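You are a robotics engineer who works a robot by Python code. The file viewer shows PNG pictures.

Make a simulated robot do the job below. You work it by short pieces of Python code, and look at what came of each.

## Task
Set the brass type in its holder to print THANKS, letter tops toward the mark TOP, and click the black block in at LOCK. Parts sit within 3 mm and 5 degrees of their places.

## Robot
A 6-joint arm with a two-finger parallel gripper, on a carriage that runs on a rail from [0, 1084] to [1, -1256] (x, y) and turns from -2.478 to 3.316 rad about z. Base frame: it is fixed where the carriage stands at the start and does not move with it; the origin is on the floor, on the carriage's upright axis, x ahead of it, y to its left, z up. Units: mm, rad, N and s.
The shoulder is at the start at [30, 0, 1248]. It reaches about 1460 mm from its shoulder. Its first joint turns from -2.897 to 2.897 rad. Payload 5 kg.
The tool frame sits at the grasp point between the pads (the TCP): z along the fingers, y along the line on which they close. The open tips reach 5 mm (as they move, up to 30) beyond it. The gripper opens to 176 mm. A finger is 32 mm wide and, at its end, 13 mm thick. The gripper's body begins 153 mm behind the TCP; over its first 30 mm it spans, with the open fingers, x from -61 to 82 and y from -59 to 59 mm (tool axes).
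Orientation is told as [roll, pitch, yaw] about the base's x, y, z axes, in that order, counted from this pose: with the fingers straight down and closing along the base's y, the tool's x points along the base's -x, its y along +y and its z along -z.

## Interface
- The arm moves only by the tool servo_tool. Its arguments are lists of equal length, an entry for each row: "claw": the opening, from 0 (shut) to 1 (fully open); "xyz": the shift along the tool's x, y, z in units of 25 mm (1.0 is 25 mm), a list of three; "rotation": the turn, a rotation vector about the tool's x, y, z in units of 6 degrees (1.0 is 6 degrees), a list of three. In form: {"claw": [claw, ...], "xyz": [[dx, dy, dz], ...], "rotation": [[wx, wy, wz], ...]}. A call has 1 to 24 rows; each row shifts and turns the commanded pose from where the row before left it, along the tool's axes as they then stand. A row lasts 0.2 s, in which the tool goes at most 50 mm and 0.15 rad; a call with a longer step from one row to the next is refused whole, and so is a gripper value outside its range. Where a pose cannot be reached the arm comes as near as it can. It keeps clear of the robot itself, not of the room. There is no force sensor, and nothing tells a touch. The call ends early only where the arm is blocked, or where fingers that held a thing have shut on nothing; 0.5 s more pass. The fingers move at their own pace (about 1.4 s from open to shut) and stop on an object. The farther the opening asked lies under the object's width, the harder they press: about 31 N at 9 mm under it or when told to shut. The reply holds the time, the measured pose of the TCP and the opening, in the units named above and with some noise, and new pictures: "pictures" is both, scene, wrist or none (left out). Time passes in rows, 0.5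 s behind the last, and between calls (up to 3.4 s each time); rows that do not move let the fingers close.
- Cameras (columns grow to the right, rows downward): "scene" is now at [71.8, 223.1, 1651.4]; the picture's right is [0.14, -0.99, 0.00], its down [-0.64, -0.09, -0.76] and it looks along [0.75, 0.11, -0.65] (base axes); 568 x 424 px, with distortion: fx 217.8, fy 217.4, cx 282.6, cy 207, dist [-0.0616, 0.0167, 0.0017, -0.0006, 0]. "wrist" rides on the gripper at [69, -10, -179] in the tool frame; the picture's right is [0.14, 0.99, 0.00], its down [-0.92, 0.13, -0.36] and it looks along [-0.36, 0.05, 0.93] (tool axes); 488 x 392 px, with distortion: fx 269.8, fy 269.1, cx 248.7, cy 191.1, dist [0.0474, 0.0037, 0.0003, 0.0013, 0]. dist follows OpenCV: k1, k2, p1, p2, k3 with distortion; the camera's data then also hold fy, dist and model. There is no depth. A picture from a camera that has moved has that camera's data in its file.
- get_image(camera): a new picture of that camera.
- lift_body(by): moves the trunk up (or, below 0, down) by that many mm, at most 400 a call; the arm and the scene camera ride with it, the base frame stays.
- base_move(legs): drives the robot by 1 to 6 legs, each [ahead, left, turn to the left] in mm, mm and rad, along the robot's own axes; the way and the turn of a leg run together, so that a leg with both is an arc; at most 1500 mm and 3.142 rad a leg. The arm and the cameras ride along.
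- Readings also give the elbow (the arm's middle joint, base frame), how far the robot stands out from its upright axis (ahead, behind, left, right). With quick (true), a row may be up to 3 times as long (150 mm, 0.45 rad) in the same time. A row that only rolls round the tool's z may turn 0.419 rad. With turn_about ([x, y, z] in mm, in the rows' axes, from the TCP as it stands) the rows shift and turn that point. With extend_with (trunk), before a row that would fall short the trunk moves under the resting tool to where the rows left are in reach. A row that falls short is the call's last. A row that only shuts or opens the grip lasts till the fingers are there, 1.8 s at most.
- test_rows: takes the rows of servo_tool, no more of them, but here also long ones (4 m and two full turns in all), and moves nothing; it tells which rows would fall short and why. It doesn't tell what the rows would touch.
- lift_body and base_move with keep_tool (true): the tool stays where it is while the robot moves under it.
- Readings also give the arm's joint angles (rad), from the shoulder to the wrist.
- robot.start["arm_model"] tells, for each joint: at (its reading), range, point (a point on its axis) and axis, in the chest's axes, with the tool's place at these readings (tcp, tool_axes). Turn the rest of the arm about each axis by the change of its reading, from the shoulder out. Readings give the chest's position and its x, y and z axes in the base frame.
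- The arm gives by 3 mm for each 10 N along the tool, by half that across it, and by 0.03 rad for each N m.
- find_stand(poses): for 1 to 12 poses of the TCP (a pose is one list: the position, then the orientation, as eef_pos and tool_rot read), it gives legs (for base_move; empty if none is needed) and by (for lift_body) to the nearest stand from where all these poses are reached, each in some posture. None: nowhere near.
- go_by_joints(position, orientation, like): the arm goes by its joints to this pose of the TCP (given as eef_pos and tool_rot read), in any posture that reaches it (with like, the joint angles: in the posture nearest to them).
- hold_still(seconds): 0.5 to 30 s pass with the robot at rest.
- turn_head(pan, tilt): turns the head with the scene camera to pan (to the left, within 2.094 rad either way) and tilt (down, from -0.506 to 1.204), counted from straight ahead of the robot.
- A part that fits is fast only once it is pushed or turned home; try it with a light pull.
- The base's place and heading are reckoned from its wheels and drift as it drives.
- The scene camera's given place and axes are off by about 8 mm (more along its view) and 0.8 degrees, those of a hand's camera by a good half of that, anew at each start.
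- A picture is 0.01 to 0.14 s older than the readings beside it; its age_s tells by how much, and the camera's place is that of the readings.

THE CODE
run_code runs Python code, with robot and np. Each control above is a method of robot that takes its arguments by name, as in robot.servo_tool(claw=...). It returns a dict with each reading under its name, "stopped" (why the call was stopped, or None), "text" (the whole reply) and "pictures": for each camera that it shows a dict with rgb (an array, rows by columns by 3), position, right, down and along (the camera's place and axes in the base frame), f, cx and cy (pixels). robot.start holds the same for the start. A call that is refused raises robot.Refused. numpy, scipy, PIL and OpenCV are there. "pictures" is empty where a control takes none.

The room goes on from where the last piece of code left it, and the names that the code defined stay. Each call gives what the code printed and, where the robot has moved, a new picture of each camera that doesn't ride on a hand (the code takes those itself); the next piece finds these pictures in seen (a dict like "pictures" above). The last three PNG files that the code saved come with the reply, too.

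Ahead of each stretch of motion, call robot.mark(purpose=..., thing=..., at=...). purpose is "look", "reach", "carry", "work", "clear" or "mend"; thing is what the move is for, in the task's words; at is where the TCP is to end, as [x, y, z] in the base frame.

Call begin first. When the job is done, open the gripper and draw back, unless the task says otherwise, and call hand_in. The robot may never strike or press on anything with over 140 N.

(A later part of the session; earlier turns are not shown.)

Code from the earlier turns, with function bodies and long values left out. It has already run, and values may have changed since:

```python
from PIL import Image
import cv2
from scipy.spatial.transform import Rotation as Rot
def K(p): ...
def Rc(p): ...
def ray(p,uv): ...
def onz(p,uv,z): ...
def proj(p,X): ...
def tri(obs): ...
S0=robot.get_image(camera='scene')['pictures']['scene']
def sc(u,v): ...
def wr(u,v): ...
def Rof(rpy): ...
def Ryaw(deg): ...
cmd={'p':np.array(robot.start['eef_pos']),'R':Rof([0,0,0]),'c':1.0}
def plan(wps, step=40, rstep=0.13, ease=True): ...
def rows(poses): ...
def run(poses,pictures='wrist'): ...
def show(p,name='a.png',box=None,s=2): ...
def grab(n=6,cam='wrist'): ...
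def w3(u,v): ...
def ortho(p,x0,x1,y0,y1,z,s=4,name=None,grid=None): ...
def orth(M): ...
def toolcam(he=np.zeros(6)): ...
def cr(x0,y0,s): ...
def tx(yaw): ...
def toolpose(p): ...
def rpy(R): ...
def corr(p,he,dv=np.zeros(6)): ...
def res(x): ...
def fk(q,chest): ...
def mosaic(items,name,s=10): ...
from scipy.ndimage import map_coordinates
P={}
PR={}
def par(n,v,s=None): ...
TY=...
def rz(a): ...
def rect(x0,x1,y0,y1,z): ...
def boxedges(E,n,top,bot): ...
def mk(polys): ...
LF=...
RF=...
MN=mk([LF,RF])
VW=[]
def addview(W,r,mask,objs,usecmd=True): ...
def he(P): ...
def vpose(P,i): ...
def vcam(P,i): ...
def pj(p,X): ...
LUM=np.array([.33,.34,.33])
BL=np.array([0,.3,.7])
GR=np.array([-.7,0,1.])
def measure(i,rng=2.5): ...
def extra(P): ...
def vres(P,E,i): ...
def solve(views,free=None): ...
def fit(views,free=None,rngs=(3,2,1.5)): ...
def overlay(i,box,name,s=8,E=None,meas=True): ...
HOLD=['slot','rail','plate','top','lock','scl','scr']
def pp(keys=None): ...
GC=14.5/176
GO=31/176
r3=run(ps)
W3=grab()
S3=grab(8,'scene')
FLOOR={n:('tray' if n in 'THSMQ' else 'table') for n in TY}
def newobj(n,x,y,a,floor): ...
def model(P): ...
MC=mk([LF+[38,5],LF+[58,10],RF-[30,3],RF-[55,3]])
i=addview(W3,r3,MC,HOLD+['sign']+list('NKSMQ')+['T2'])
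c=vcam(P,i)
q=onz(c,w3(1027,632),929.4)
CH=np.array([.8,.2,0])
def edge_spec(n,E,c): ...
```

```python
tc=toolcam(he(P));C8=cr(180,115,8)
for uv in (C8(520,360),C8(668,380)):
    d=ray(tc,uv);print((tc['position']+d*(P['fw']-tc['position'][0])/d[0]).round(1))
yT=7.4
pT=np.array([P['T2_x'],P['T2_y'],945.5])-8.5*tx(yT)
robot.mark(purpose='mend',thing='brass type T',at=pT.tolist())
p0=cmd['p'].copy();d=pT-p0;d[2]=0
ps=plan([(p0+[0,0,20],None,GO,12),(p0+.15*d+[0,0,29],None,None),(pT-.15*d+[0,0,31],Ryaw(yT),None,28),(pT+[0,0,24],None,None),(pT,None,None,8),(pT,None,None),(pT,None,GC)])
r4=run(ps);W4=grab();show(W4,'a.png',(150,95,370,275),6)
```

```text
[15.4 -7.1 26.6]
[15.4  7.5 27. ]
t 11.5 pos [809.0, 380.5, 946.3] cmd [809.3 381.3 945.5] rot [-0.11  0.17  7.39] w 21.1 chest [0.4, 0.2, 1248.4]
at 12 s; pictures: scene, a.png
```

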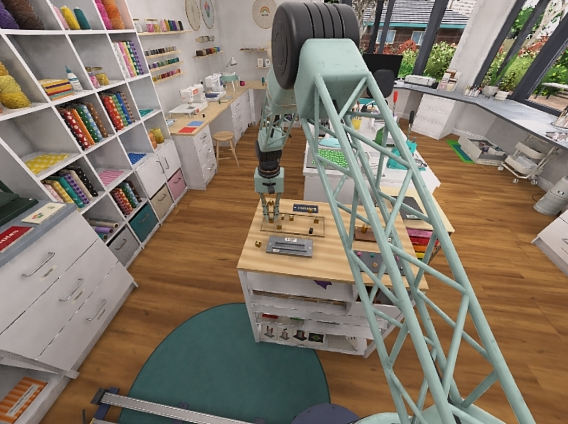

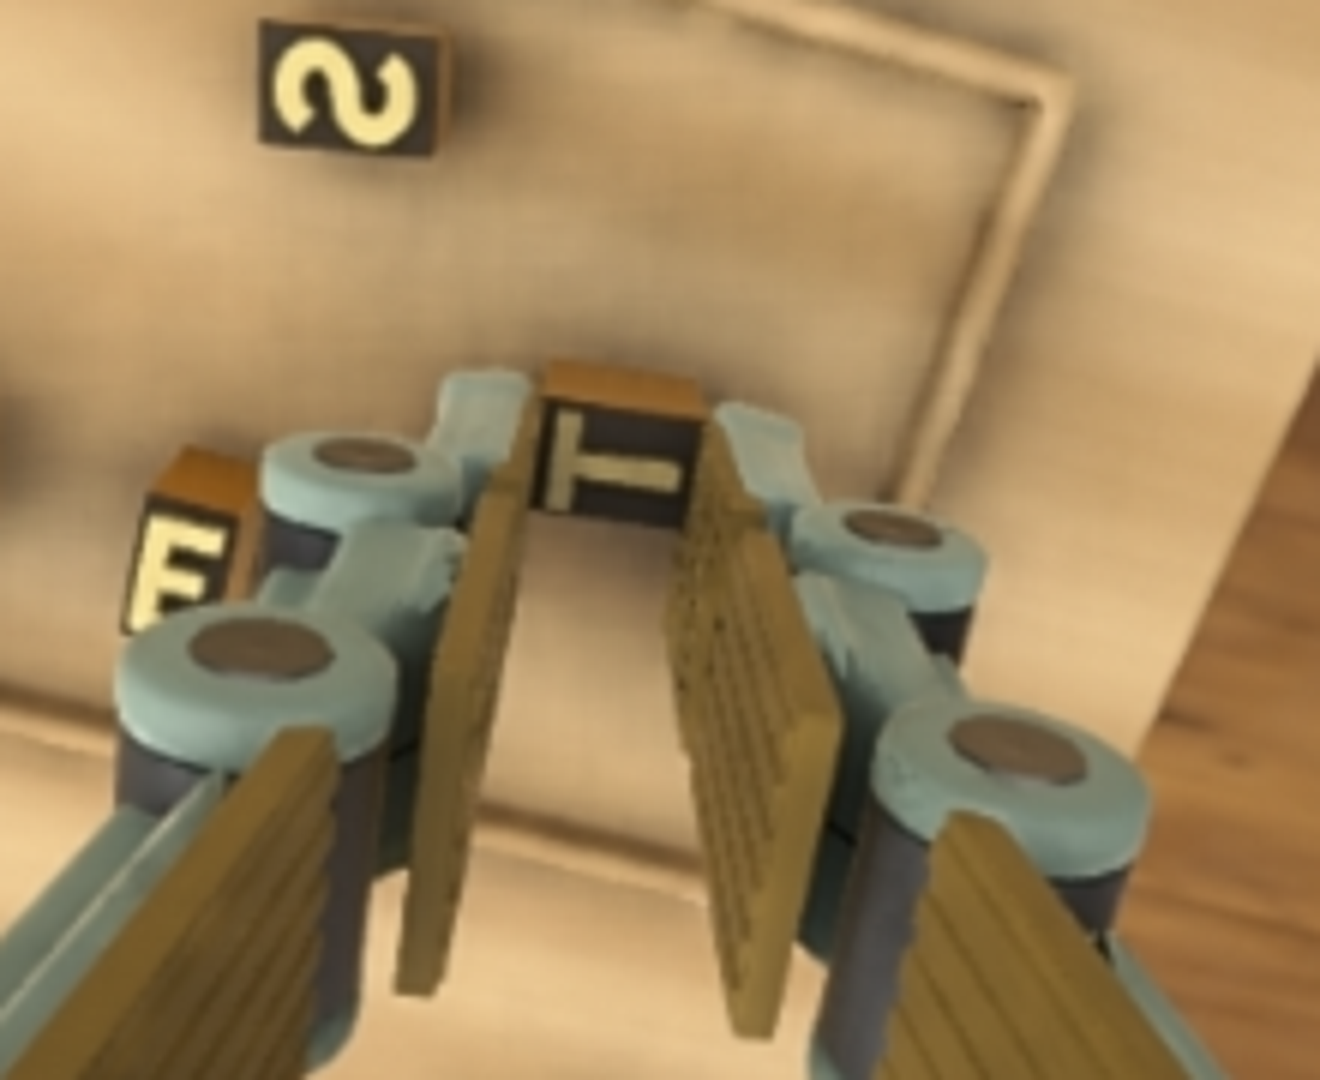

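```python
from scipy.interpolate import PchipInterpolator
def arc(p1,R1,up,down,top,claw=None,vmax=38,rmax=0.2,claw_at=0.):
    # rise straight by `up`, cross at height `top`, come straight down over the last `down` mm; eased at both ends
    p0,Ra=cmd['p'].copy(),cmd['R'];p1=np.array(p1,float);rv=Rot.from_matrix(Ra.T@R1).as_rotvec()
    a=p0+[0,0,up];b=p1+[0,0,down];zc=(8*top-a[2]-b[2])/6
    u=np.linspace(0,1,200)[:,None];c1=np.r_[a[:2],max(zc,a[2]+3)];c2=np.r_[b[:2],max(zc,b[2]+3)]
    Bz=(1-u)**3*a+3*u*(1-u)**2*c1+3*u*u*(1-u)*c2+u**3*b;fr=(3*u*u-2*u**3)[:,0]
    X=np.vstack([np.linspace(p0,a,20),Bz,np.linspace(b,p1,20)]);fr=np.r_[np.zeros(20),fr,np.ones(20)]
    ds=np.linalg.norm(np.diff(X,axis=0),axis=1);s=np.cumsum(ds);v=np.minimum(vmax,np.minimum(np.sqrt(36+14*s),np.sqrt(25+10*(s[-1]-s))))
    t=np.r_[0,np.cumsum(np.maximum(ds/v,np.diff(fr)*np.linalg.norm(rv)/rmax)+1e-9)];n=int(np.ceil(t[-1]));out=[]
    for tt in np.linspace(0,t[-1],n+1)[1:]:
        f=np.interp(tt,t,fr)
        out.append((np.array([np.interp(tt,t,X[:,k]) for k in range(3)]),Ra@Rot.from_rotvec(rv*f).as_matrix(),cmd['c'] if (claw is None or f<claw_at) else claw))
    return out
MH=mk([LF+[24,3],LF+[34,5],RF-[20,3],RF-[30,3],[(715,458),(810,470),(800,552),(705,545)]])
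i4=addview(W4,r4,MH,HOLD+['sign']+list('NKSMQH'))
tgt=np.array([655,231,971.])
robot.mark(purpose='carry',thing='brass type T',at=[655,228,955])
ps=arc(tgt,Ryaw(90),22,3,992);print(len(ps))
r5=run(ps);W5=grab();show(W5,'a.png',(130,60,400,300),5)
i5=addview(W5,r5,MH,HOLD+list('NSMQH'))
fit([0,1,2,3,4],rngs=(2,1.5));pp()
overlay(i5,(200,100,330,230),'b.png',10)
```

```text
12
Traceback (most recent call last):
  File "code19", line 21, in <module>
    r5=run(ps);W5=grab();show(W5,'a.png',(130,60,400,300),5)
  File "code4", line 32, in run
    r=robot.servo_tool(**kw)
Refused: row 4 steps farther than a row can; nothing moved
at 12 s; pictures: scene
```

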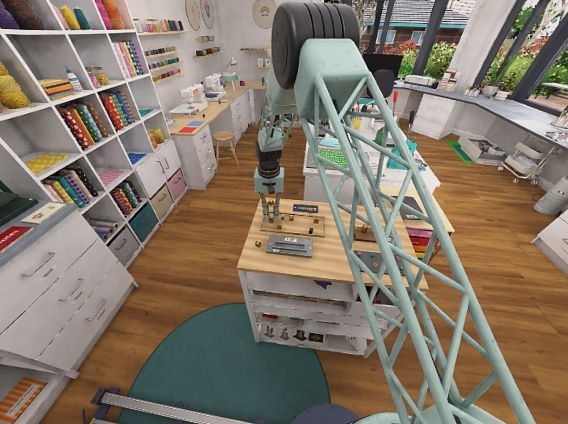

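```python
arc.__defaults__=(None,38,0.145,0.)
ps=arc(tgt,Ryaw(90),22,3,992);print(len(ps))
r5=run(ps);W5=grab();show(W5,'a.png',(130,60,400,300),5)
i5=addview(W5,r5,MH,HOLD+list('NSMQH'))
fit([0,1,2,3,4],rngs=(2,1.5));pp()
overlay(i5,(200,100,330,230),'b.png',10)
```

```text
14
t 14.8 pos [654.3, 230.1, 972.1] cmd [655. 231. 971.] rot [ 0.17  0.11 90.07] w 21.1 chest [0.3, 0.1, 1248.4]
cost (np.float64(114.33904915892435), 986) [(199, 0.06), (200, 0.05), (210, 0.05), (92, 0.05), (155, 0.06)]
he0 0.40(0.27); he1 -1.71(0.30); he2 0.94(0.89); he3 -0.04(0.06); he4 -0.35(0.05); he5 -0.20(0.10); zt 898.67(1.02); zp 913.42(1.01); zr 922.65(1.10); zs 915.31(1.00); hx 655.06(1.61); hy 274.79(0.36); sl 62.71(0.31); sw 10.61(1.60); ol 72.14(0.23); ow 18.87(1.59); px0 -34.66(1.59); px1 51.63(1.58); pl 95.51(0.21); tx0 31.60(1.58); tx1 48.81(1.58); tl 25.15(0.07); lx0 -32.68(1.59); lx1 -21.48(1.59); ly0 42.03(0.28); ly1 68.74(0.29); scx 4.28(1.58); scy 85.52(0.19); sr 4.61(0.04); gx0 898.55(0.39); gx1 959.02(0.50); gy0 157.34(0.42); gy1 287.23(0.37); h 20.80(0.11); B 20.78(0.07); fl 5.60(0.22); hB 20.52(0.29); BB 20.50(0.13); fw 15.48(0.22); fz2 -37.86(0.94); fo 16.59(0.24); fz1 4.20(0.81); fz3 29.50(0.86); hyaw -0.10(0.11); gyaw 0.68(0.14); T_x 792.40(0.31); T_y 301.40(0.31); T_a -83.34(1.02); T_w 15.36(0.31); H_x 830.19(0.32); H_y 286.49(0.27); H_a -82.30(0.48); H_w 19.68(0.22); A_x 938.87(0.70); A_y 404.78(0.82); A_a -27.43(1.74); A_w 18.81(1.47); N_x 656.03(0.43); N_y 411.74(0.54); N_a -108.71(0.38); N_w 18.11(0.19); K_x 902.16(0.42); K_y 198.13(0.36); K_a -96.23(0.75); K_w 16.26(0.29); S_x 765.45(0.29); S_y 336.58(0.32); S_a -79.40(0.53); S_w 13.89(0.11); M_x 830.96(0.32); M_y 166.60(0.31); M_a -0.00(0.34); M_w 23.36(0.12); Q_x 758.29(0.28); Q_y 189.26(0.27); Q_a -12.98(0.42);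 Q_w 15.61(0.14); v0_0 -0.03(0.30); v0_1 0.08(0.34); v0_2 -0.31(0.30); v0_3 0.02(0.05); v0_4 0.00(0.05); v0_5 0.05(0.03); v1_0 0.03(0.23); v1_1 0.55(0.24); v1_2 0.09(0.22); v1_3 -0.02(0.05); v1_4 0.01(0.04); v1_5 -0.09(0.03); v2_0 -0.07(0.23); v2_1 -0.36(0.23); v2_2 0.23(0.23); v2_3 0.01(0.05); v2_4 -0.00(0.04); v2_5 -0.03(0.03); T2_x 801.09(0.40); T2_y 380.44(0.39); T2_a -82.59(0.98); v3_0 -0.31(0.28); v3_1 0.04(0.31); v3_2 0.23(0.27); v3_3 0.01(0.05); v3_4 -0.01(0.05); v3_5 0.03(0.04); v4_0 0.32(0.30); v4_1 -0.48(0.30); v4_2 -0.22(0.24); v4_3 -0.00(0.05); v4_4 0.01(0.05); v4_5 0.01(0.03)
at 15 s; pictures: scene, a.png, b.png
```

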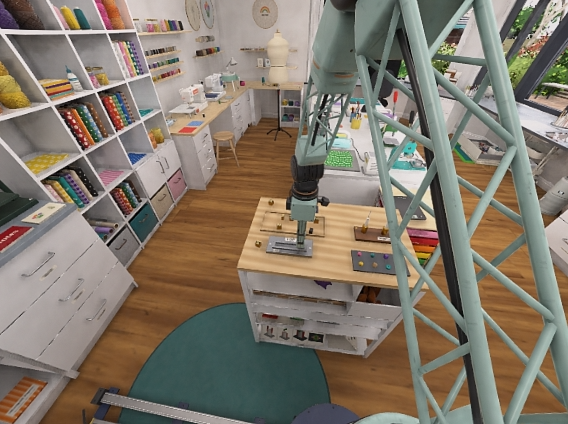

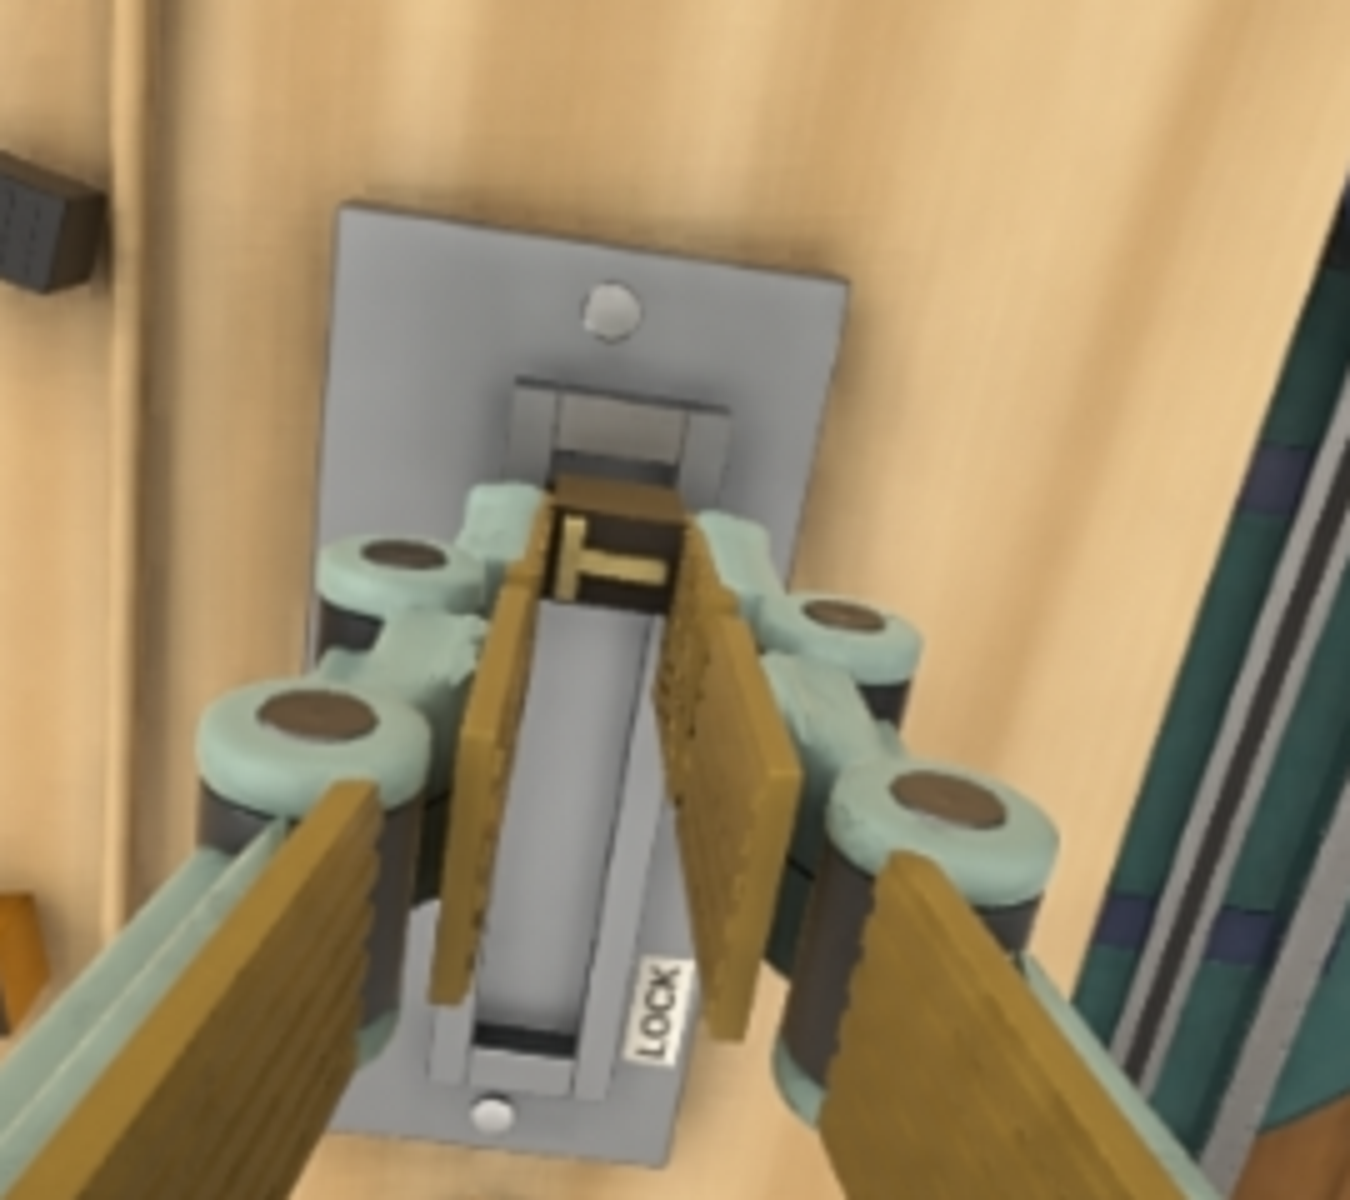

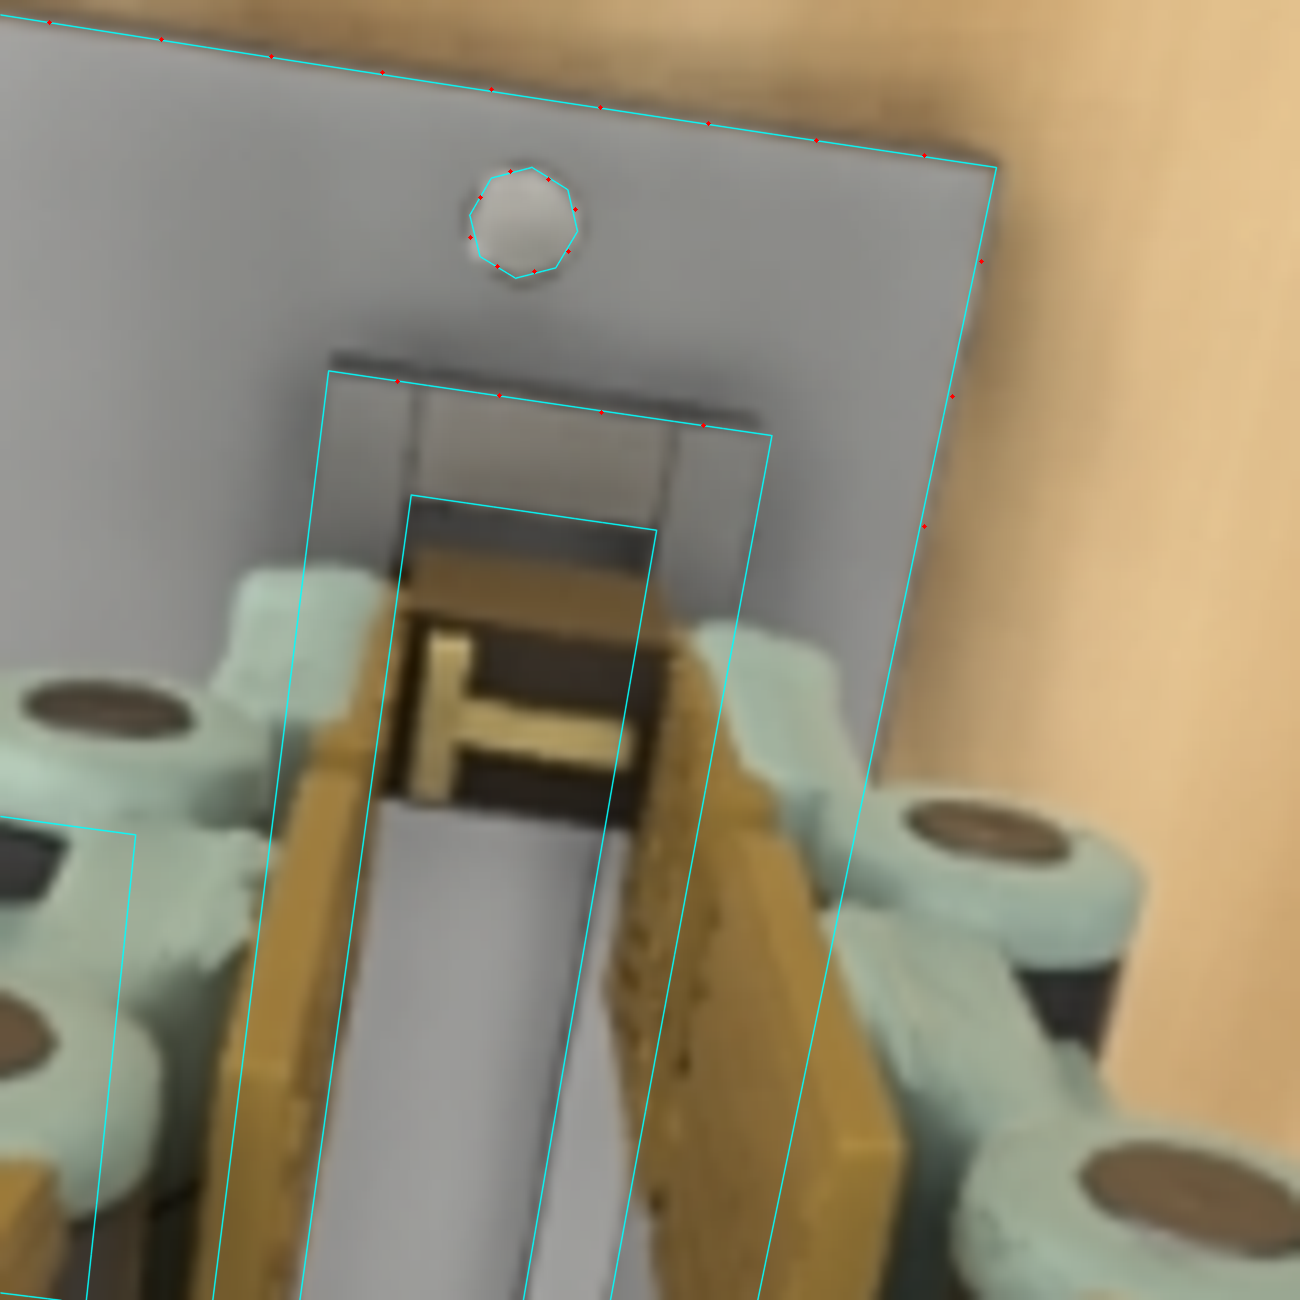

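```python
def samp(c,X):
    uv=pj(c,X.reshape(-1,3));return np.stack([map_coordinates(c['rgb'][:,:,k].astype(float),[uv[:,1],uv[:,0]],order=3) for k in range(3)],-1).reshape(X.shape)
def prof_x(c,xs,ys,z):
    X,Y=np.meshgrid(xs,ys,indexing='ij');return samp(c,np.stack([X,Y,np.full(X.shape,z)],-1)).mean(1)
def prof_y(c,xs,ys,z):
    X,Y=np.meshgrid(xs,ys,indexing='ij');return samp(c,np.stack([X,Y,np.full(X.shape,z)],-1)).mean(0)
for i,ys in ((4,(204,211)),(4,(339,346)),(0,(204,211)),(1,(339,346)),(2,(339,346))):
    c=vcam(P,i);o=[]
    for x0 in (644,666):
        xs=np.arange(x0-2.5,x0+2.5,.05);pr=prof_x(c,xs,np.linspace(*ys,20),P['zr']).mean(1);o.append(round(xs[pr.argmin()],2))
    print(i,ys,o,np.mean(o),o[1]-o[0])
for i in (3,4):
    t,R=vpose(P,i);print(t.round(2),rpy(R).round(2),VW[i]['cmd'])
t,R=vpose(P,3);ztop=t[2]-(P['zt']+P['fl']+P['h']);print('top in tool z',ztop)
def handimg(W,z,s=20):
    c=toolcam(he(P));xs=np.arange(26,-10,-1/s);ys=np.arange(-16,16,1/s);X,Y=np.meshgrid(xs,ys,indexing='ij');c['rgb']=W['rgb']
    im=samp(c,np.stack([X,Y,np.full(X.shape,z)],-1)).clip(0,255).astype(np.uint8).copy()
    for x in range(-8,26,2):
        for y in range(-14,16,2): cv2.circle(im,((y+16)*s,(26-x)*s),2 if (x%10==0 and y%10==0) else 1,(255,0,0) if (x and y) else (0,255,255),-1)
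    return im
Image.fromarray(np.hstack([handimg(W4,ztop),handimg(W5,ztop)])).save('a.png')
ortho(vcam(P,4),630,680,195,245,P['zr'],s=16,grid=5,name='b.png');
```

```text
4 (204, 211) [np.float64(644.25), np.float64(665.95)] 655.1 21.700000000000045
4 (339, 346) [np.float64(644.45), np.float64(666.2)] 655.325 21.75
0 (204, 211) [np.float64(644.45), np.float64(666.1)] 655.2750000000001 21.649999999999977
1 (339, 346) [np.float64(641.5), np.float64(666.2)] 653.85 24.700000000000045
2 (339, 346) [np.float64(641.5), np.float64(666.25)] 653.875 24.75
[809.19 380.68 946.35] [-0.07  0.15  7.41] [809.25828139 381.30584967 945.5       ]
[654.6  230.17 972.29] [ 0.24 -0.02 90.08] [655. 231. 971.]
top in tool z 21.281491317959308
at 15 s; pictures: a.png, b.png
```

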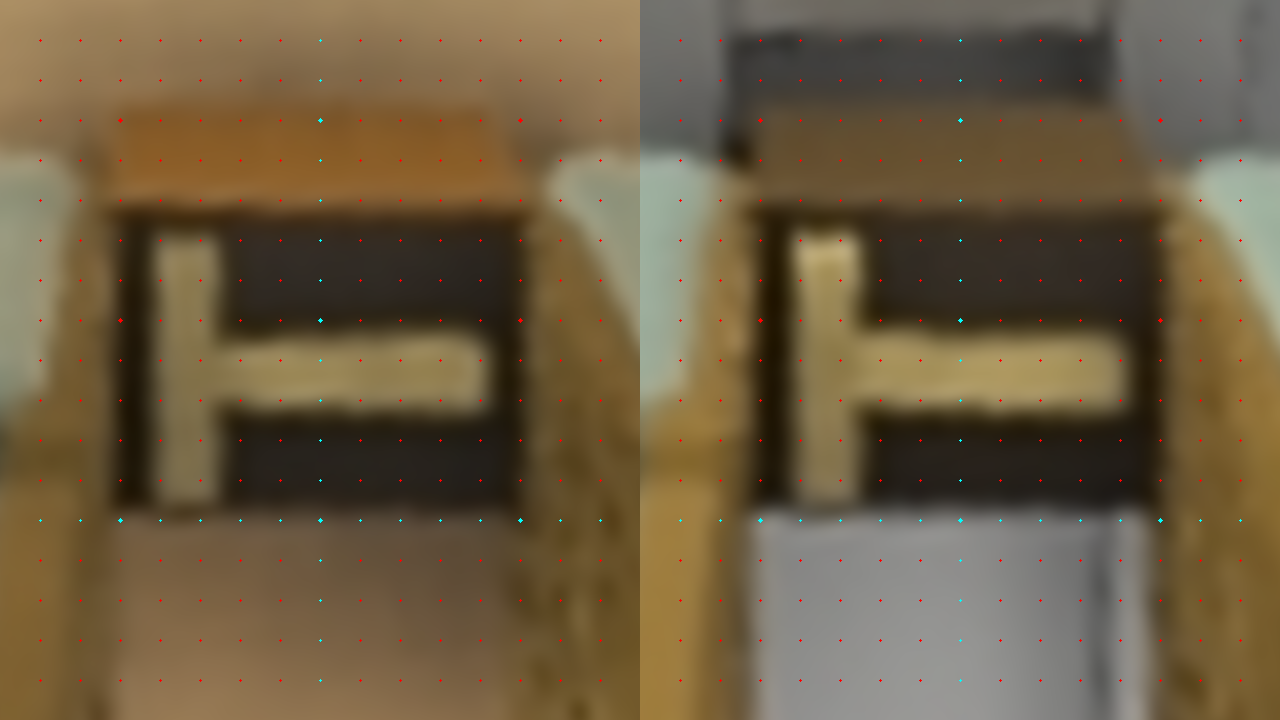

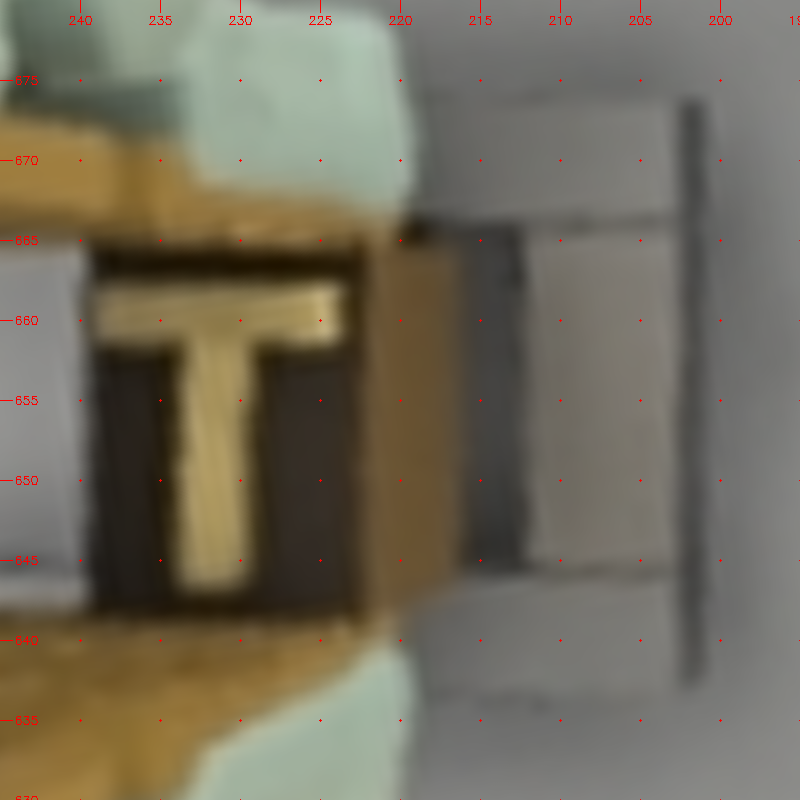

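```python
dx=655.21-P['hx']
P['hx']+=dx
for k in ('px0','px1','tx0','tx1','lx0','lx1','scx'): P[k]-=dx
P['sw']=10.85;PR['sw']=(10.85,.05);P['ow']-=dx
def slotx(y): return P['hx']-np.sin(P['hyaw'])*(y-P['hy'])
def locate(r,mask,objs,W=None,freeobj=()):
    W=W or grab();i=addview(W,r,mask,list(objs)+list(freeobj))
    fit([i],free=['v%d_%d'%(i,k) for k in range(6)]+[n+s for n in freeobj for s in ('_x','_y','_a')],rngs=(2.5,1.5))
    t,R=vpose(P,i);print('view',i,'tcp',t.round(2),'rpy',rpy(R).round(2),'err',(t-cmd['p']).round(2))
    return i
def held(i,xf,w,zt):
    t,R=vpose(P,i);b=t+R@[xf-w/2,-.1,zt+P['h']];f=t+R@[xf,-.1,zt+P['h']]
    print('held: dx %.2f front y %.2f back y %.2f bottom z %.2f'%(b[0]-slotx(b[1]),f[1],f[1]+w,b[2]));return b[0]-slotx(b[1]),f[1],b[2]
p0=cmd['p'].copy()
r6=run(plan([(p0+[.45,-.5,-4],None,None),(p0+[.45,-.8,-10],None,None,3)]))
i6=locate(r6,MH,HOLD+list('NSMQH'));held(i6,15.6,15.1,21.3)
show(VW[i6]['W'],'a.png',(200,100,330,230),7)
```

```text
t 16.0 pos [654.6, 230.3, 962.4] cmd [655.4 230.2 961. ] rot [ 0.17  0.11 89.95] w 21.1 chest [0.4, 0.3, 1248.4]
cost (np.float64(27.27072431525909), 180) [(154, 0.08)]
view 5 tcp [655.44 229.94 962.42] rpy [ 0.24 -0.07 89.99] err [-0.01 -0.26  1.42]
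held: dx 0.24 front y 214.39 back y 229.49 bottom z 920.31
at 16 s; pictures: scene, a.png
```

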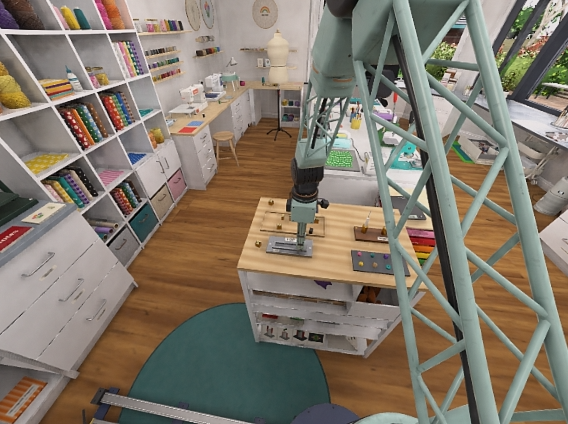

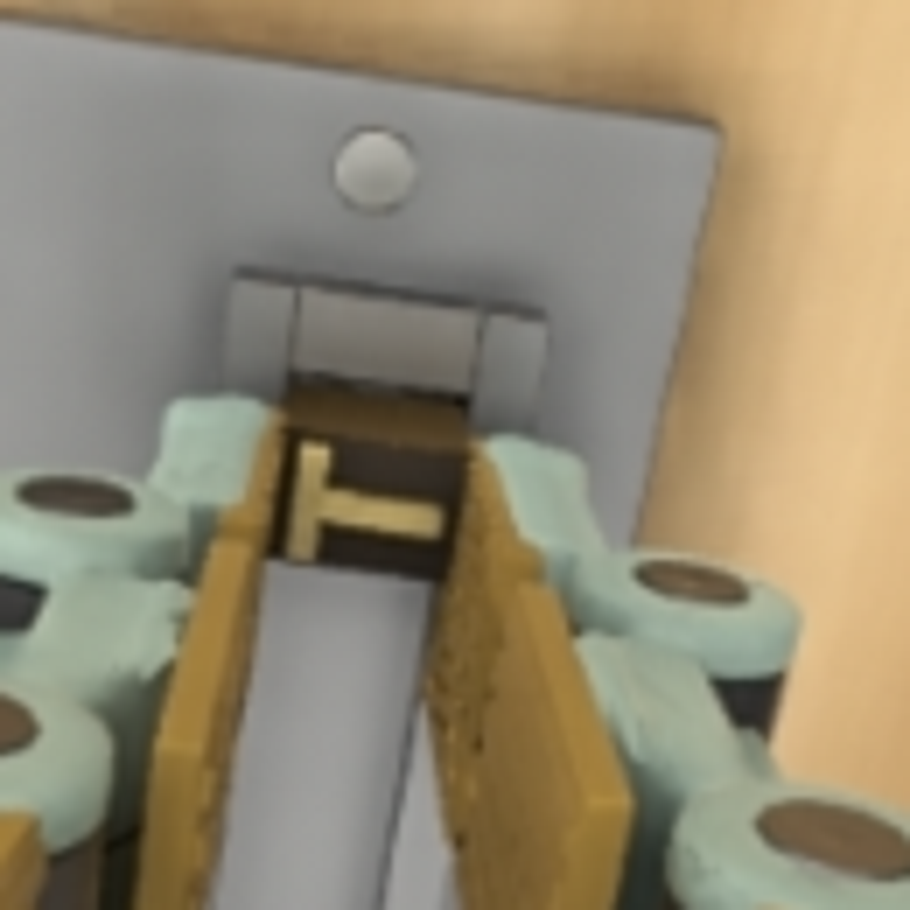

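```python
p0=cmd['p'].copy()
r7=run(plan([(p0+[-.15,-1.2,-3.5],None,None),(p0+[-.15,-2.7,-5.5],None,None),(p0+[-.15,-2.8,-7.2],None,None)]))
i7=locate(r7,MH,HOLD+list('NSMQH'));held(i7,15.6,15.1,21.3)
Image.fromarray(np.hstack([handimg(VW[i6]['W'],ztop,14),handimg(VW[i7]['W'],ztop,14)])).save('a.png')
```

```text
t 16.7 pos [655.4, 227.7, 955.8] cmd [655.3 227.4 953.8] rot [ 0.17  0.   90.07] w 21.1 chest [0.2, 0.4, 1248.4]
cost (np.float64(27.7326364020894), 183) [(157, 0.07)]
view 6 tcp [655.55 227.99 956.72] rpy [ 0.24 -0.21 90.04] err [0.25 0.59 2.92]
held: dx 0.36 front y 212.54 back y 227.64 bottom z 914.60
at 17 s; pictures: scene, a.png
```

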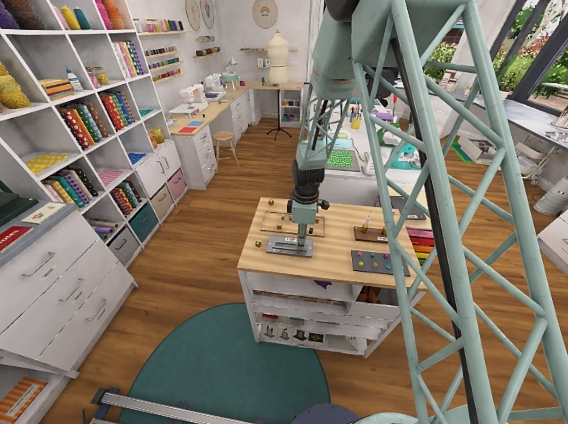

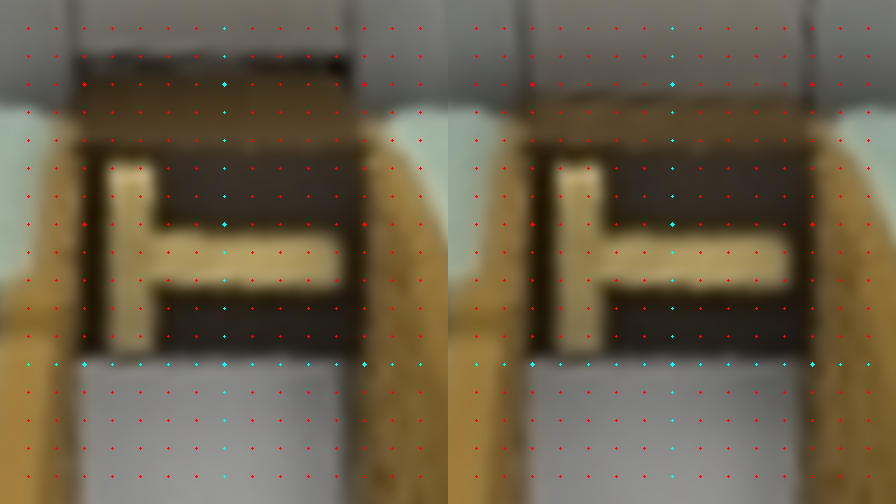

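```python
newobj('E',830,327,180,'tray');par('E_w',13,1.5)
VW[0]['objs'].append('E');VW[3]['objs'].append('E')
fit([0,3],free=['E_x','E_y','E_a','E_w']);pp(['E_x','E_y','E_a','E_w'])
GO=29/176
def pickpose(n,xf=18.0):
    yaw=np.degrees(P[n+'_a'])+90;z0=P['zt']+(P['fl'] if FLOOR[n]=='tray' else 0)
    return np.array([P[n+'_x'],P[n+'_y'],z0+40.7])-(xf-P[n[0]+'_w']/2)*tx(yaw),Ryaw(yaw)
def release_and_reach(prev,n,name,top=1000):
    robot.mark(purpose='clear',thing=prev,at=(cmd['p']+[0,0,20]).tolist())
    run([(cmd['p'].copy(),cmd['R'],GO)],pictures=None)
    p,R=pickpose(n)
    robot.mark(purpose='reach',thing=name,at=p.tolist())
    return run(arc(p+[0,0,22],R,16,2,top))
r8=release_and_reach('brass type T','H','brass type H',990)
i8=locate(r8,MN,HOLD+['sign']+list('SMQKH'))
overlay(i8,(170,90,350,240),'a.png',6)
```

```text
cost (np.float64(55.98703070687113), 331) [(205, 0.06), (102, 0.05)]
E_x 831.47(0.11); E_y 328.11(0.16); E_a 177.41(1.31); E_w 12.50(0.24)
t 17.5 pos [655.6, 226.8, 955.3] cmd [655.3 227.4 953.8] rot [ 0.17  0.   90.07] w 29.2 chest [0.4, 0.2, 1248.3]
t 20.8 pos [837.8, 286.3, 967.6] cmd [838.3 287.6 967. ] rot [0.23 0.11 7.39] w 29.2 chest [0.4, 0.0, 1248.4]
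cost (np.float64(20.822962841955746), 140) [(114, 0.06)]
view 7 tcp [838.06 286.67 967.43] rpy [0.15 0.06 7.35] err [-0.22 -0.91  0.46]
at 21 s; pictures: scene, a.png
```

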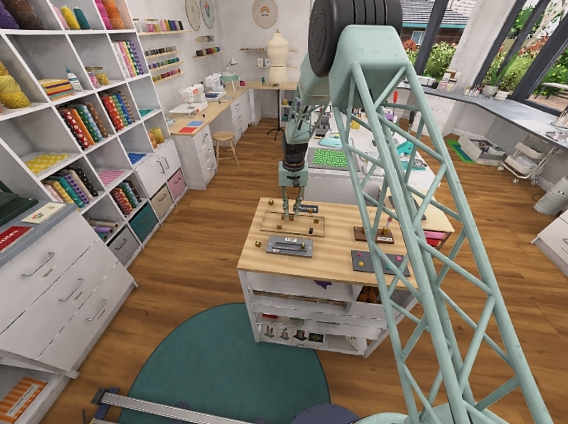

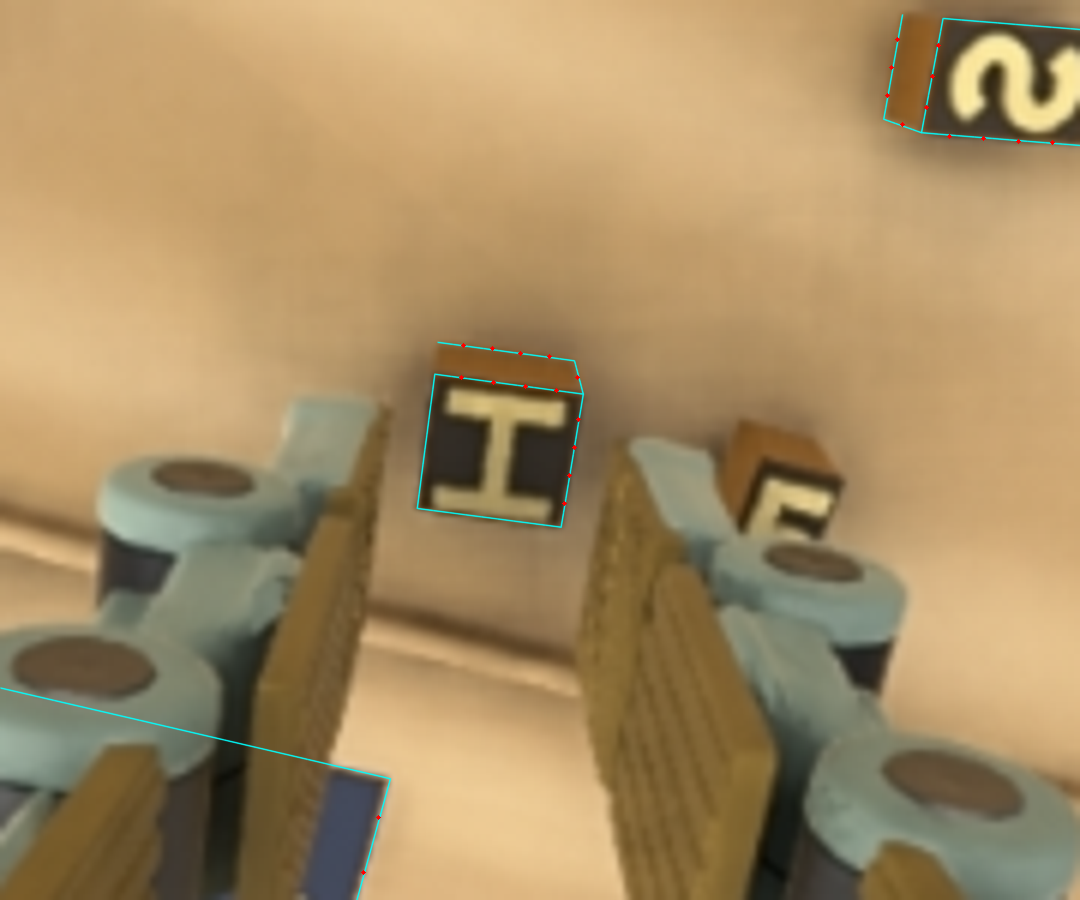

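```python
def edge1(xs,pr):
    g=np.gradient(pr);j=g.argmax();lo=hi=j
    while lo>0 and g[lo-1]>g[j]*.5: lo-=1
    while hi<len(g)-1 and g[hi+1]>g[j]*.5: hi+=1
    w=g[lo:hi+1]-g[j]*.5;return float((w*xs[lo:hi+1]).sum()/w.sum())
def inhand(W,z,w,xf=18):
    c=toolcam(he(P));c['rgb']=W['rgb']
    xs=np.arange(xf-2.5,xf+2.5,.05);f=edge1(xs,prof_x(c,xs,np.linspace(-8,8,30),z)@CH)
    xs=np.arange(f-w+1.2,f-w-2,-.05);b=edge1(xs,prof_x(c,xs,np.linspace(-8,8,30),z)@BL)
    xx=np.linspace(f-w+2,13,30);ys=np.arange(9,12.5,.05)
    yr=edge1(ys,prof_y(c,xx,ys,z)@CH);yl=edge1(-ys,prof_y(c,xx,-ys,z)@CH)
    print('in hand: front %.2f back %.2f (w %.2f) y %.2f..%.2f c %.2f  ztop %.2f'%(f,b,f-b,yl,yr,(yl+yr)/2,z));return f
def grip(n,iv,objs,xf=18.0):
    p,R=pickpose(n,xf);t,_=vpose(P,iv);e=t-cmd['p'];e[2]=0;p=p-.7*e
    r=run(plan([(p,R,None,8),(p,None,None),(p,None,GC)]))
    i=locate(r,MH,objs);t,R=vpose(P,i)
    z=t[2]-(P['zt']+(P['fl'] if FLOOR[n]=='tray' else 0)+P['h'])
    f=inhand(VW[i]['W'],z,P[n[0]+'_w'],xf)
    return dict(n=n,i=i,xf=f,z=z,w=P[n[0]+'_w'],ok=19<r['width']<23)
ZF=914.4
def carry(g,name,yback,gap=2.5,top=995,objs=''):
    y=yback+gap+g['xf'];p=np.array([slotx(y),y+.4,P['zr']+6+g['z']+P['h']-1.3])
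    robot.mark(purpose='carry',thing=name,at=[p[0],y-gap,ZF+g['z']+P['h']])
    r=run(arc(p,Ryaw(89.9),26,14,top))
    i=locate(r,MH,HOLD+list(objs));inhand(VW[i]['W'],g['z'],g['w'],g['xf']);g['h']=held(i,g['xf'],g['w'],g['z']);g['ih']=i
    Image.fromarray(np.hstack([handimg(VW[g['i']]['W'],g['z'],14),handimg(VW[i]['W'],g['z'],14)])).save('a.png')
    ortho(vcam(P,i),635,675,200,350,ZF+P['h'],s=10,grid=5,name='b.png')
gH=grip('H',i8,HOLD+['sign']+list('SMQK'))
if gH['ok']: carry(gH,'brass type H',227.7,objs='NSMQ')
```

```text
t 22.4 pos [838.0, 286.9, 945.6] cmd [838.4 288.2 945. ] rot [0.34 0.   7.39] w 21.1 chest [0.4, 0.2, 1248.4]
cost (np.float64(22.770957253593032), 134) [(108, 0.07)]
view 8 tcp [837.81 287.55 945.69] rpy [ 0.26 -0.06  7.42] err [-0.62 -0.67  0.73]
in hand: front 17.09 back -3.20 (w 20.29) y -10.48..10.26 c -0.11  ztop 20.63
t 25.7 pos [654.6, 246.6, 971.1] cmd [655.2 247.7 968.8] rot [-0.06 -0.06 89.78] w 21.1 chest [0.3, 0.1, 1248.4]
cost (np.float64(19.691758707546903), 149) [(123, 0.07)]
view 9 tcp [654.43 246.83 970.17] rpy [-0.1  -0.07 89.74] err [-0.73 -0.85  1.4 ]
in hand: front 18.79 back -2.75 (w 21.54) y -10.44..10.29 c -0.08  ztop 20.63
held: dx -0.58 front y 229.79 back y 249.47 bottom z 928.74
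at 26 s; pictures: scene, a.png, b.png
```

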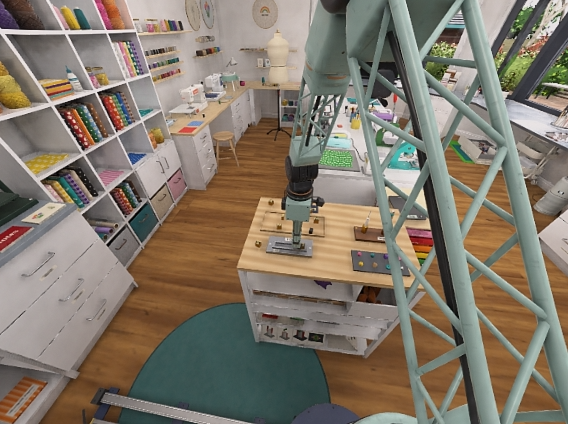

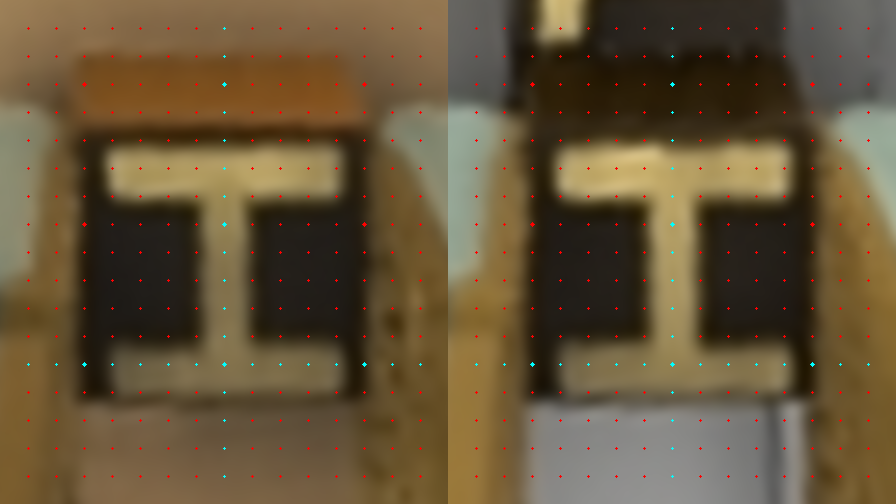

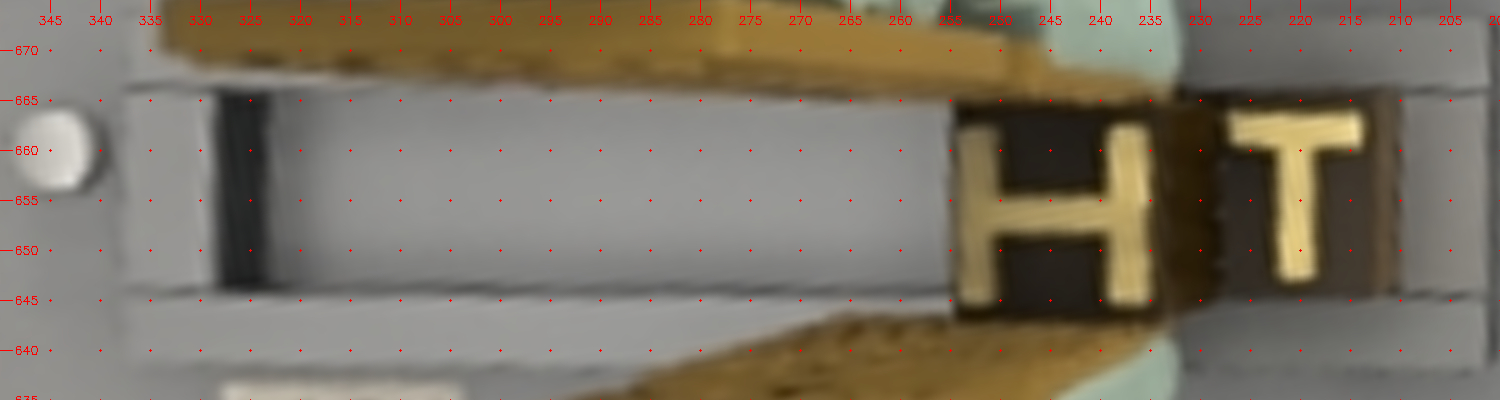

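```python
def insert(g,yback,objs='',gain=.75,gap=1.8,press=.5):
    dx,fy,bz=g['h'];p0=cmd['p'].copy();t0,R_=vpose(P,g['ih']);e0=t0-p0
    d=np.array([-gain*dx,(yback+gap-fy),P['zr']-2.6-bz])
    r=run(plan([(p0+d*[1,1,.35],None,None),(p0+d,None,None,3)]))
    i=locate(r,MH,HOLD+list(objs));dx,fy,bz=held(i,g['xf'],g['w'],g['z'])
    a,b=handimg(VW[g['ih']]['W'],g['z'],14),handimg(VW[i]['W'],g['z'],14)
    if bz>P['zr']-1.7:
        print('NOT IN');Image.fromarray(np.hstack([a,b])).save('a.png');return False
    p0=cmd['p'].copy();d=np.array([-.5*dx,yback-fy-press,ZF-bz-.3])
    r=run(plan([(p0+d*[1,.45,.5],None,None),(p0+d*[1,.9,.85],None,None),(p0+d,None,None)]))
    i=locate(r,MH,HOLD+list(objs));g['end']=held(i,g['xf'],g['w'],g['z']);g['ie']=i
    Image.fromarray(np.hstack([a,b,handimg(VW[i]['W'],g['z'],14)])).save('a.png')
    ortho(vcam(P,i),635,675,200,350,ZF+P['h'],s=10,grid=5,name='b.png');return True
gH['w']=19.9
insert(gH,227.7,'NSMQ')
```

```text
t 26.6 pos [655.2, 246.7, 961.2] cmd [655.6 247.4 960.1] rot [-0.06  0.06 89.78] w 21.1 chest [0.6, 0.2, 1248.3]
cost (np.float64(21.585433560207843), 150) [(124, 0.06)]
view 10 tcp [655.37 246.99 961.7 ] rpy [-0.03 -0.03 89.71] err [-0.23 -0.41  1.6 ]
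held: dx 0.31 front y 229.92 back y 249.82 bottom z 920.27
t 27.4 pos [654.7, 245.1, 956.9] cmd [655.4 244.7 953.9] rot [ 0.   -0.17 89.84] w 21.1 chest [0.5, 0.4, 1248.4]
cost (np.float64(19.784822963258804), 154) [(128, 0.07)]
view 11 tcp [654.92 244.91 956.22] rpy [-0.05 -0.16 89.84] err [-0.52  0.24  2.29]
held: dx -0.11 front y 227.94 back y 247.84 bottom z 914.77
at 27 s; pictures: scene, a.png, b.png
```

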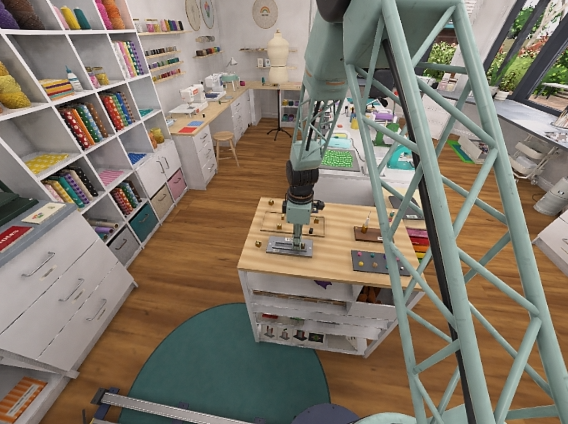

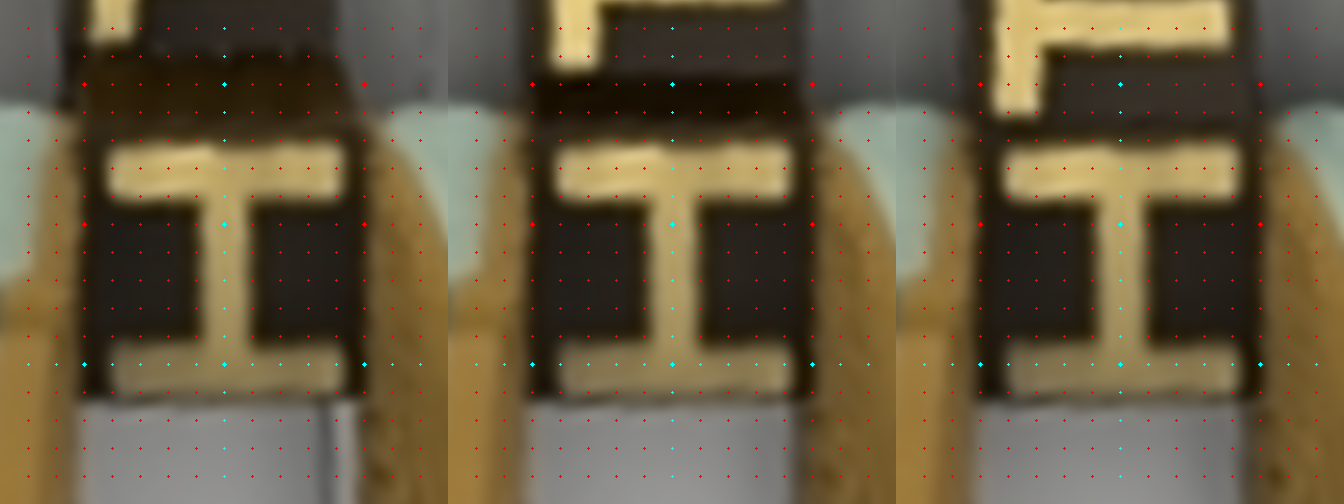

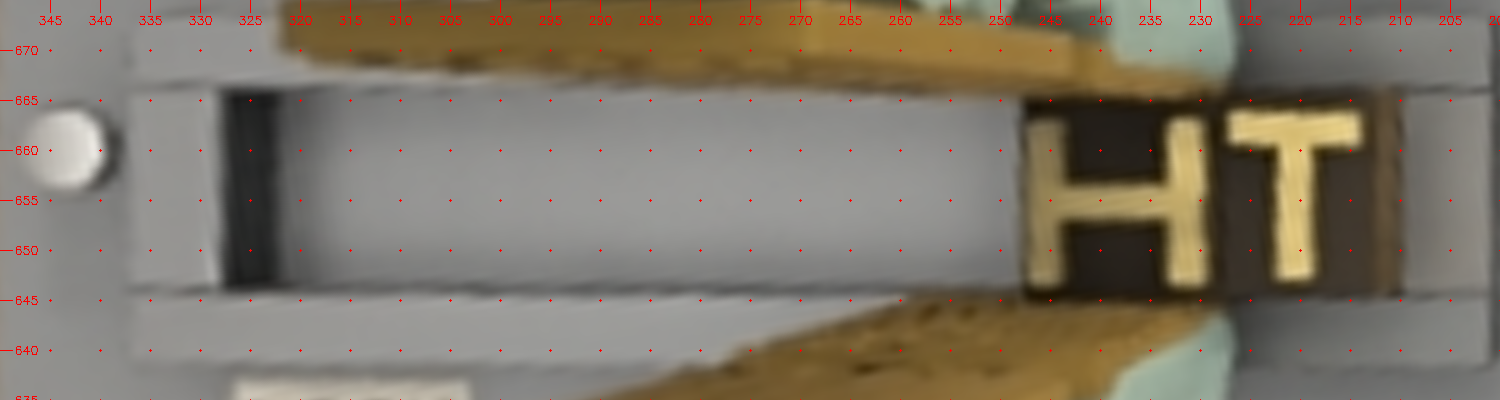

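```python
r9=release_and_reach('brass type H','A','brass type A',995)
i9=locate(r9,MN,['sign']+list('SMQKEA')+HOLD)
views=[0,1,2,3,4,7,9,i9]
fit(views,rngs=(2,1.5));pp([k for k in P if k[0]!='v'])
overlay(i9,(170,90,350,240),'a.png',6);show(VW[i9]['W'],'b.png')
```

```text
t 28.2 pos [655.7, 245.1, 955.5] cmd [655.4 244.7 953.9] rot [-0.06 -0.11 89.84] w 29.1 chest [0.3, 0.2, 1248.4]
t 31.7 pos [942.0, 411.3, 961.7] cmd [942.8 412.4 961.4] rot [ 0.11  0.17 62.57] w 29.1 chest [0.3, 0.3, 1248.4]
cost (np.float64(15.935304889330917), 61) [(35, 0.09)]
view 12 tcp [943.32 410.67 962.26] rpy [ 0.12  0.1  62.43] err [ 0.49 -1.74  0.89]
cost (np.float64(153.1464374866874), 1301) [(213, 0.08), (199, 0.05), (210, 0.05), (103, 0.06), (153, 0.06), (114, 0.05), (123, 0.07), (34, 0.05)]
he0 0.58(0.23); he1 -1.71(0.25); he2 0.81(0.87); he3 -0.03(0.05); he4 -0.37(0.04); he5 -0.23(0.08); zt 898.86(0.94); zp 913.60(0.94); zr 922.88(1.02); zs 915.50(0.94); hx 655.19(0.38); hy 274.73(0.29); sl 62.70(0.30); sw 621.65(2.86); ol 72.15(0.20); ow 18.65(0.22); px0 -35.03(0.30); px1 51.38(0.28); pl 95.50(0.15); tx0 31.37(0.28); tx1 48.58(0.28); tl 25.15(0.06); lx0 -32.92(0.31); lx1 -21.63(0.29); ly0 42.04(0.26); ly1 68.59(0.23); scx 4.06(0.27); scy 85.53(0.14); sr 4.61(0.04); gx0 898.54(0.29); gx1 959.03(0.35); gy0 157.38(0.31); gy1 287.25(0.27); h 20.81(0.09); B 20.76(0.05); fl 5.68(0.18); hB 20.44(0.22); BB 20.59(0.10); fw 15.53(0.22); fz2 -37.93(0.94); fo 16.61(0.24); fz1 4.18(0.81); fz3 29.58(0.86); hyaw -0.08(0.08); gyaw 0.75(0.10); T_x 792.28(0.26); T_y 301.41(0.28); T_a -83.32(1.02); T_w 15.39(0.31); H_x 830.06(0.25); H_y 286.50(0.22); H_a -82.32(0.43); H_w 19.70(0.21); A_x 938.71(0.50); A_y 404.81(0.74); A_a -26.83(0.88); A_w 18.82(1.47); N_x 655.84(0.33); N_y 411.66(0.40); N_a -108.68(0.36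); N_w 18.19(0.16); K_x 902.13(0.32); K_y 198.17(0.28); K_a -96.24(0.65); K_w 16.29(0.29); S_x 765.29(0.23); S_y 336.55(0.25); S_a -79.44(0.44); S_w 13.85(0.10); M_x 830.88(0.25); M_y 166.66(0.24); M_a -0.06(0.26); M_w 23.31(0.10); Q_x 758.20(0.23); Q_y 189.28(0.23); Q_a -12.95(0.31); Q_w 15.63(0.11); T2_x 800.92(0.32); T2_y 380.41(0.31); T2_a -82.56(0.98); E_x 831.23(0.25); E_y 328.35(0.26); E_a 179.88(0.79); E_w 12.52(0.24)
at 32 s; pictures: scene, a.png, b.png
```

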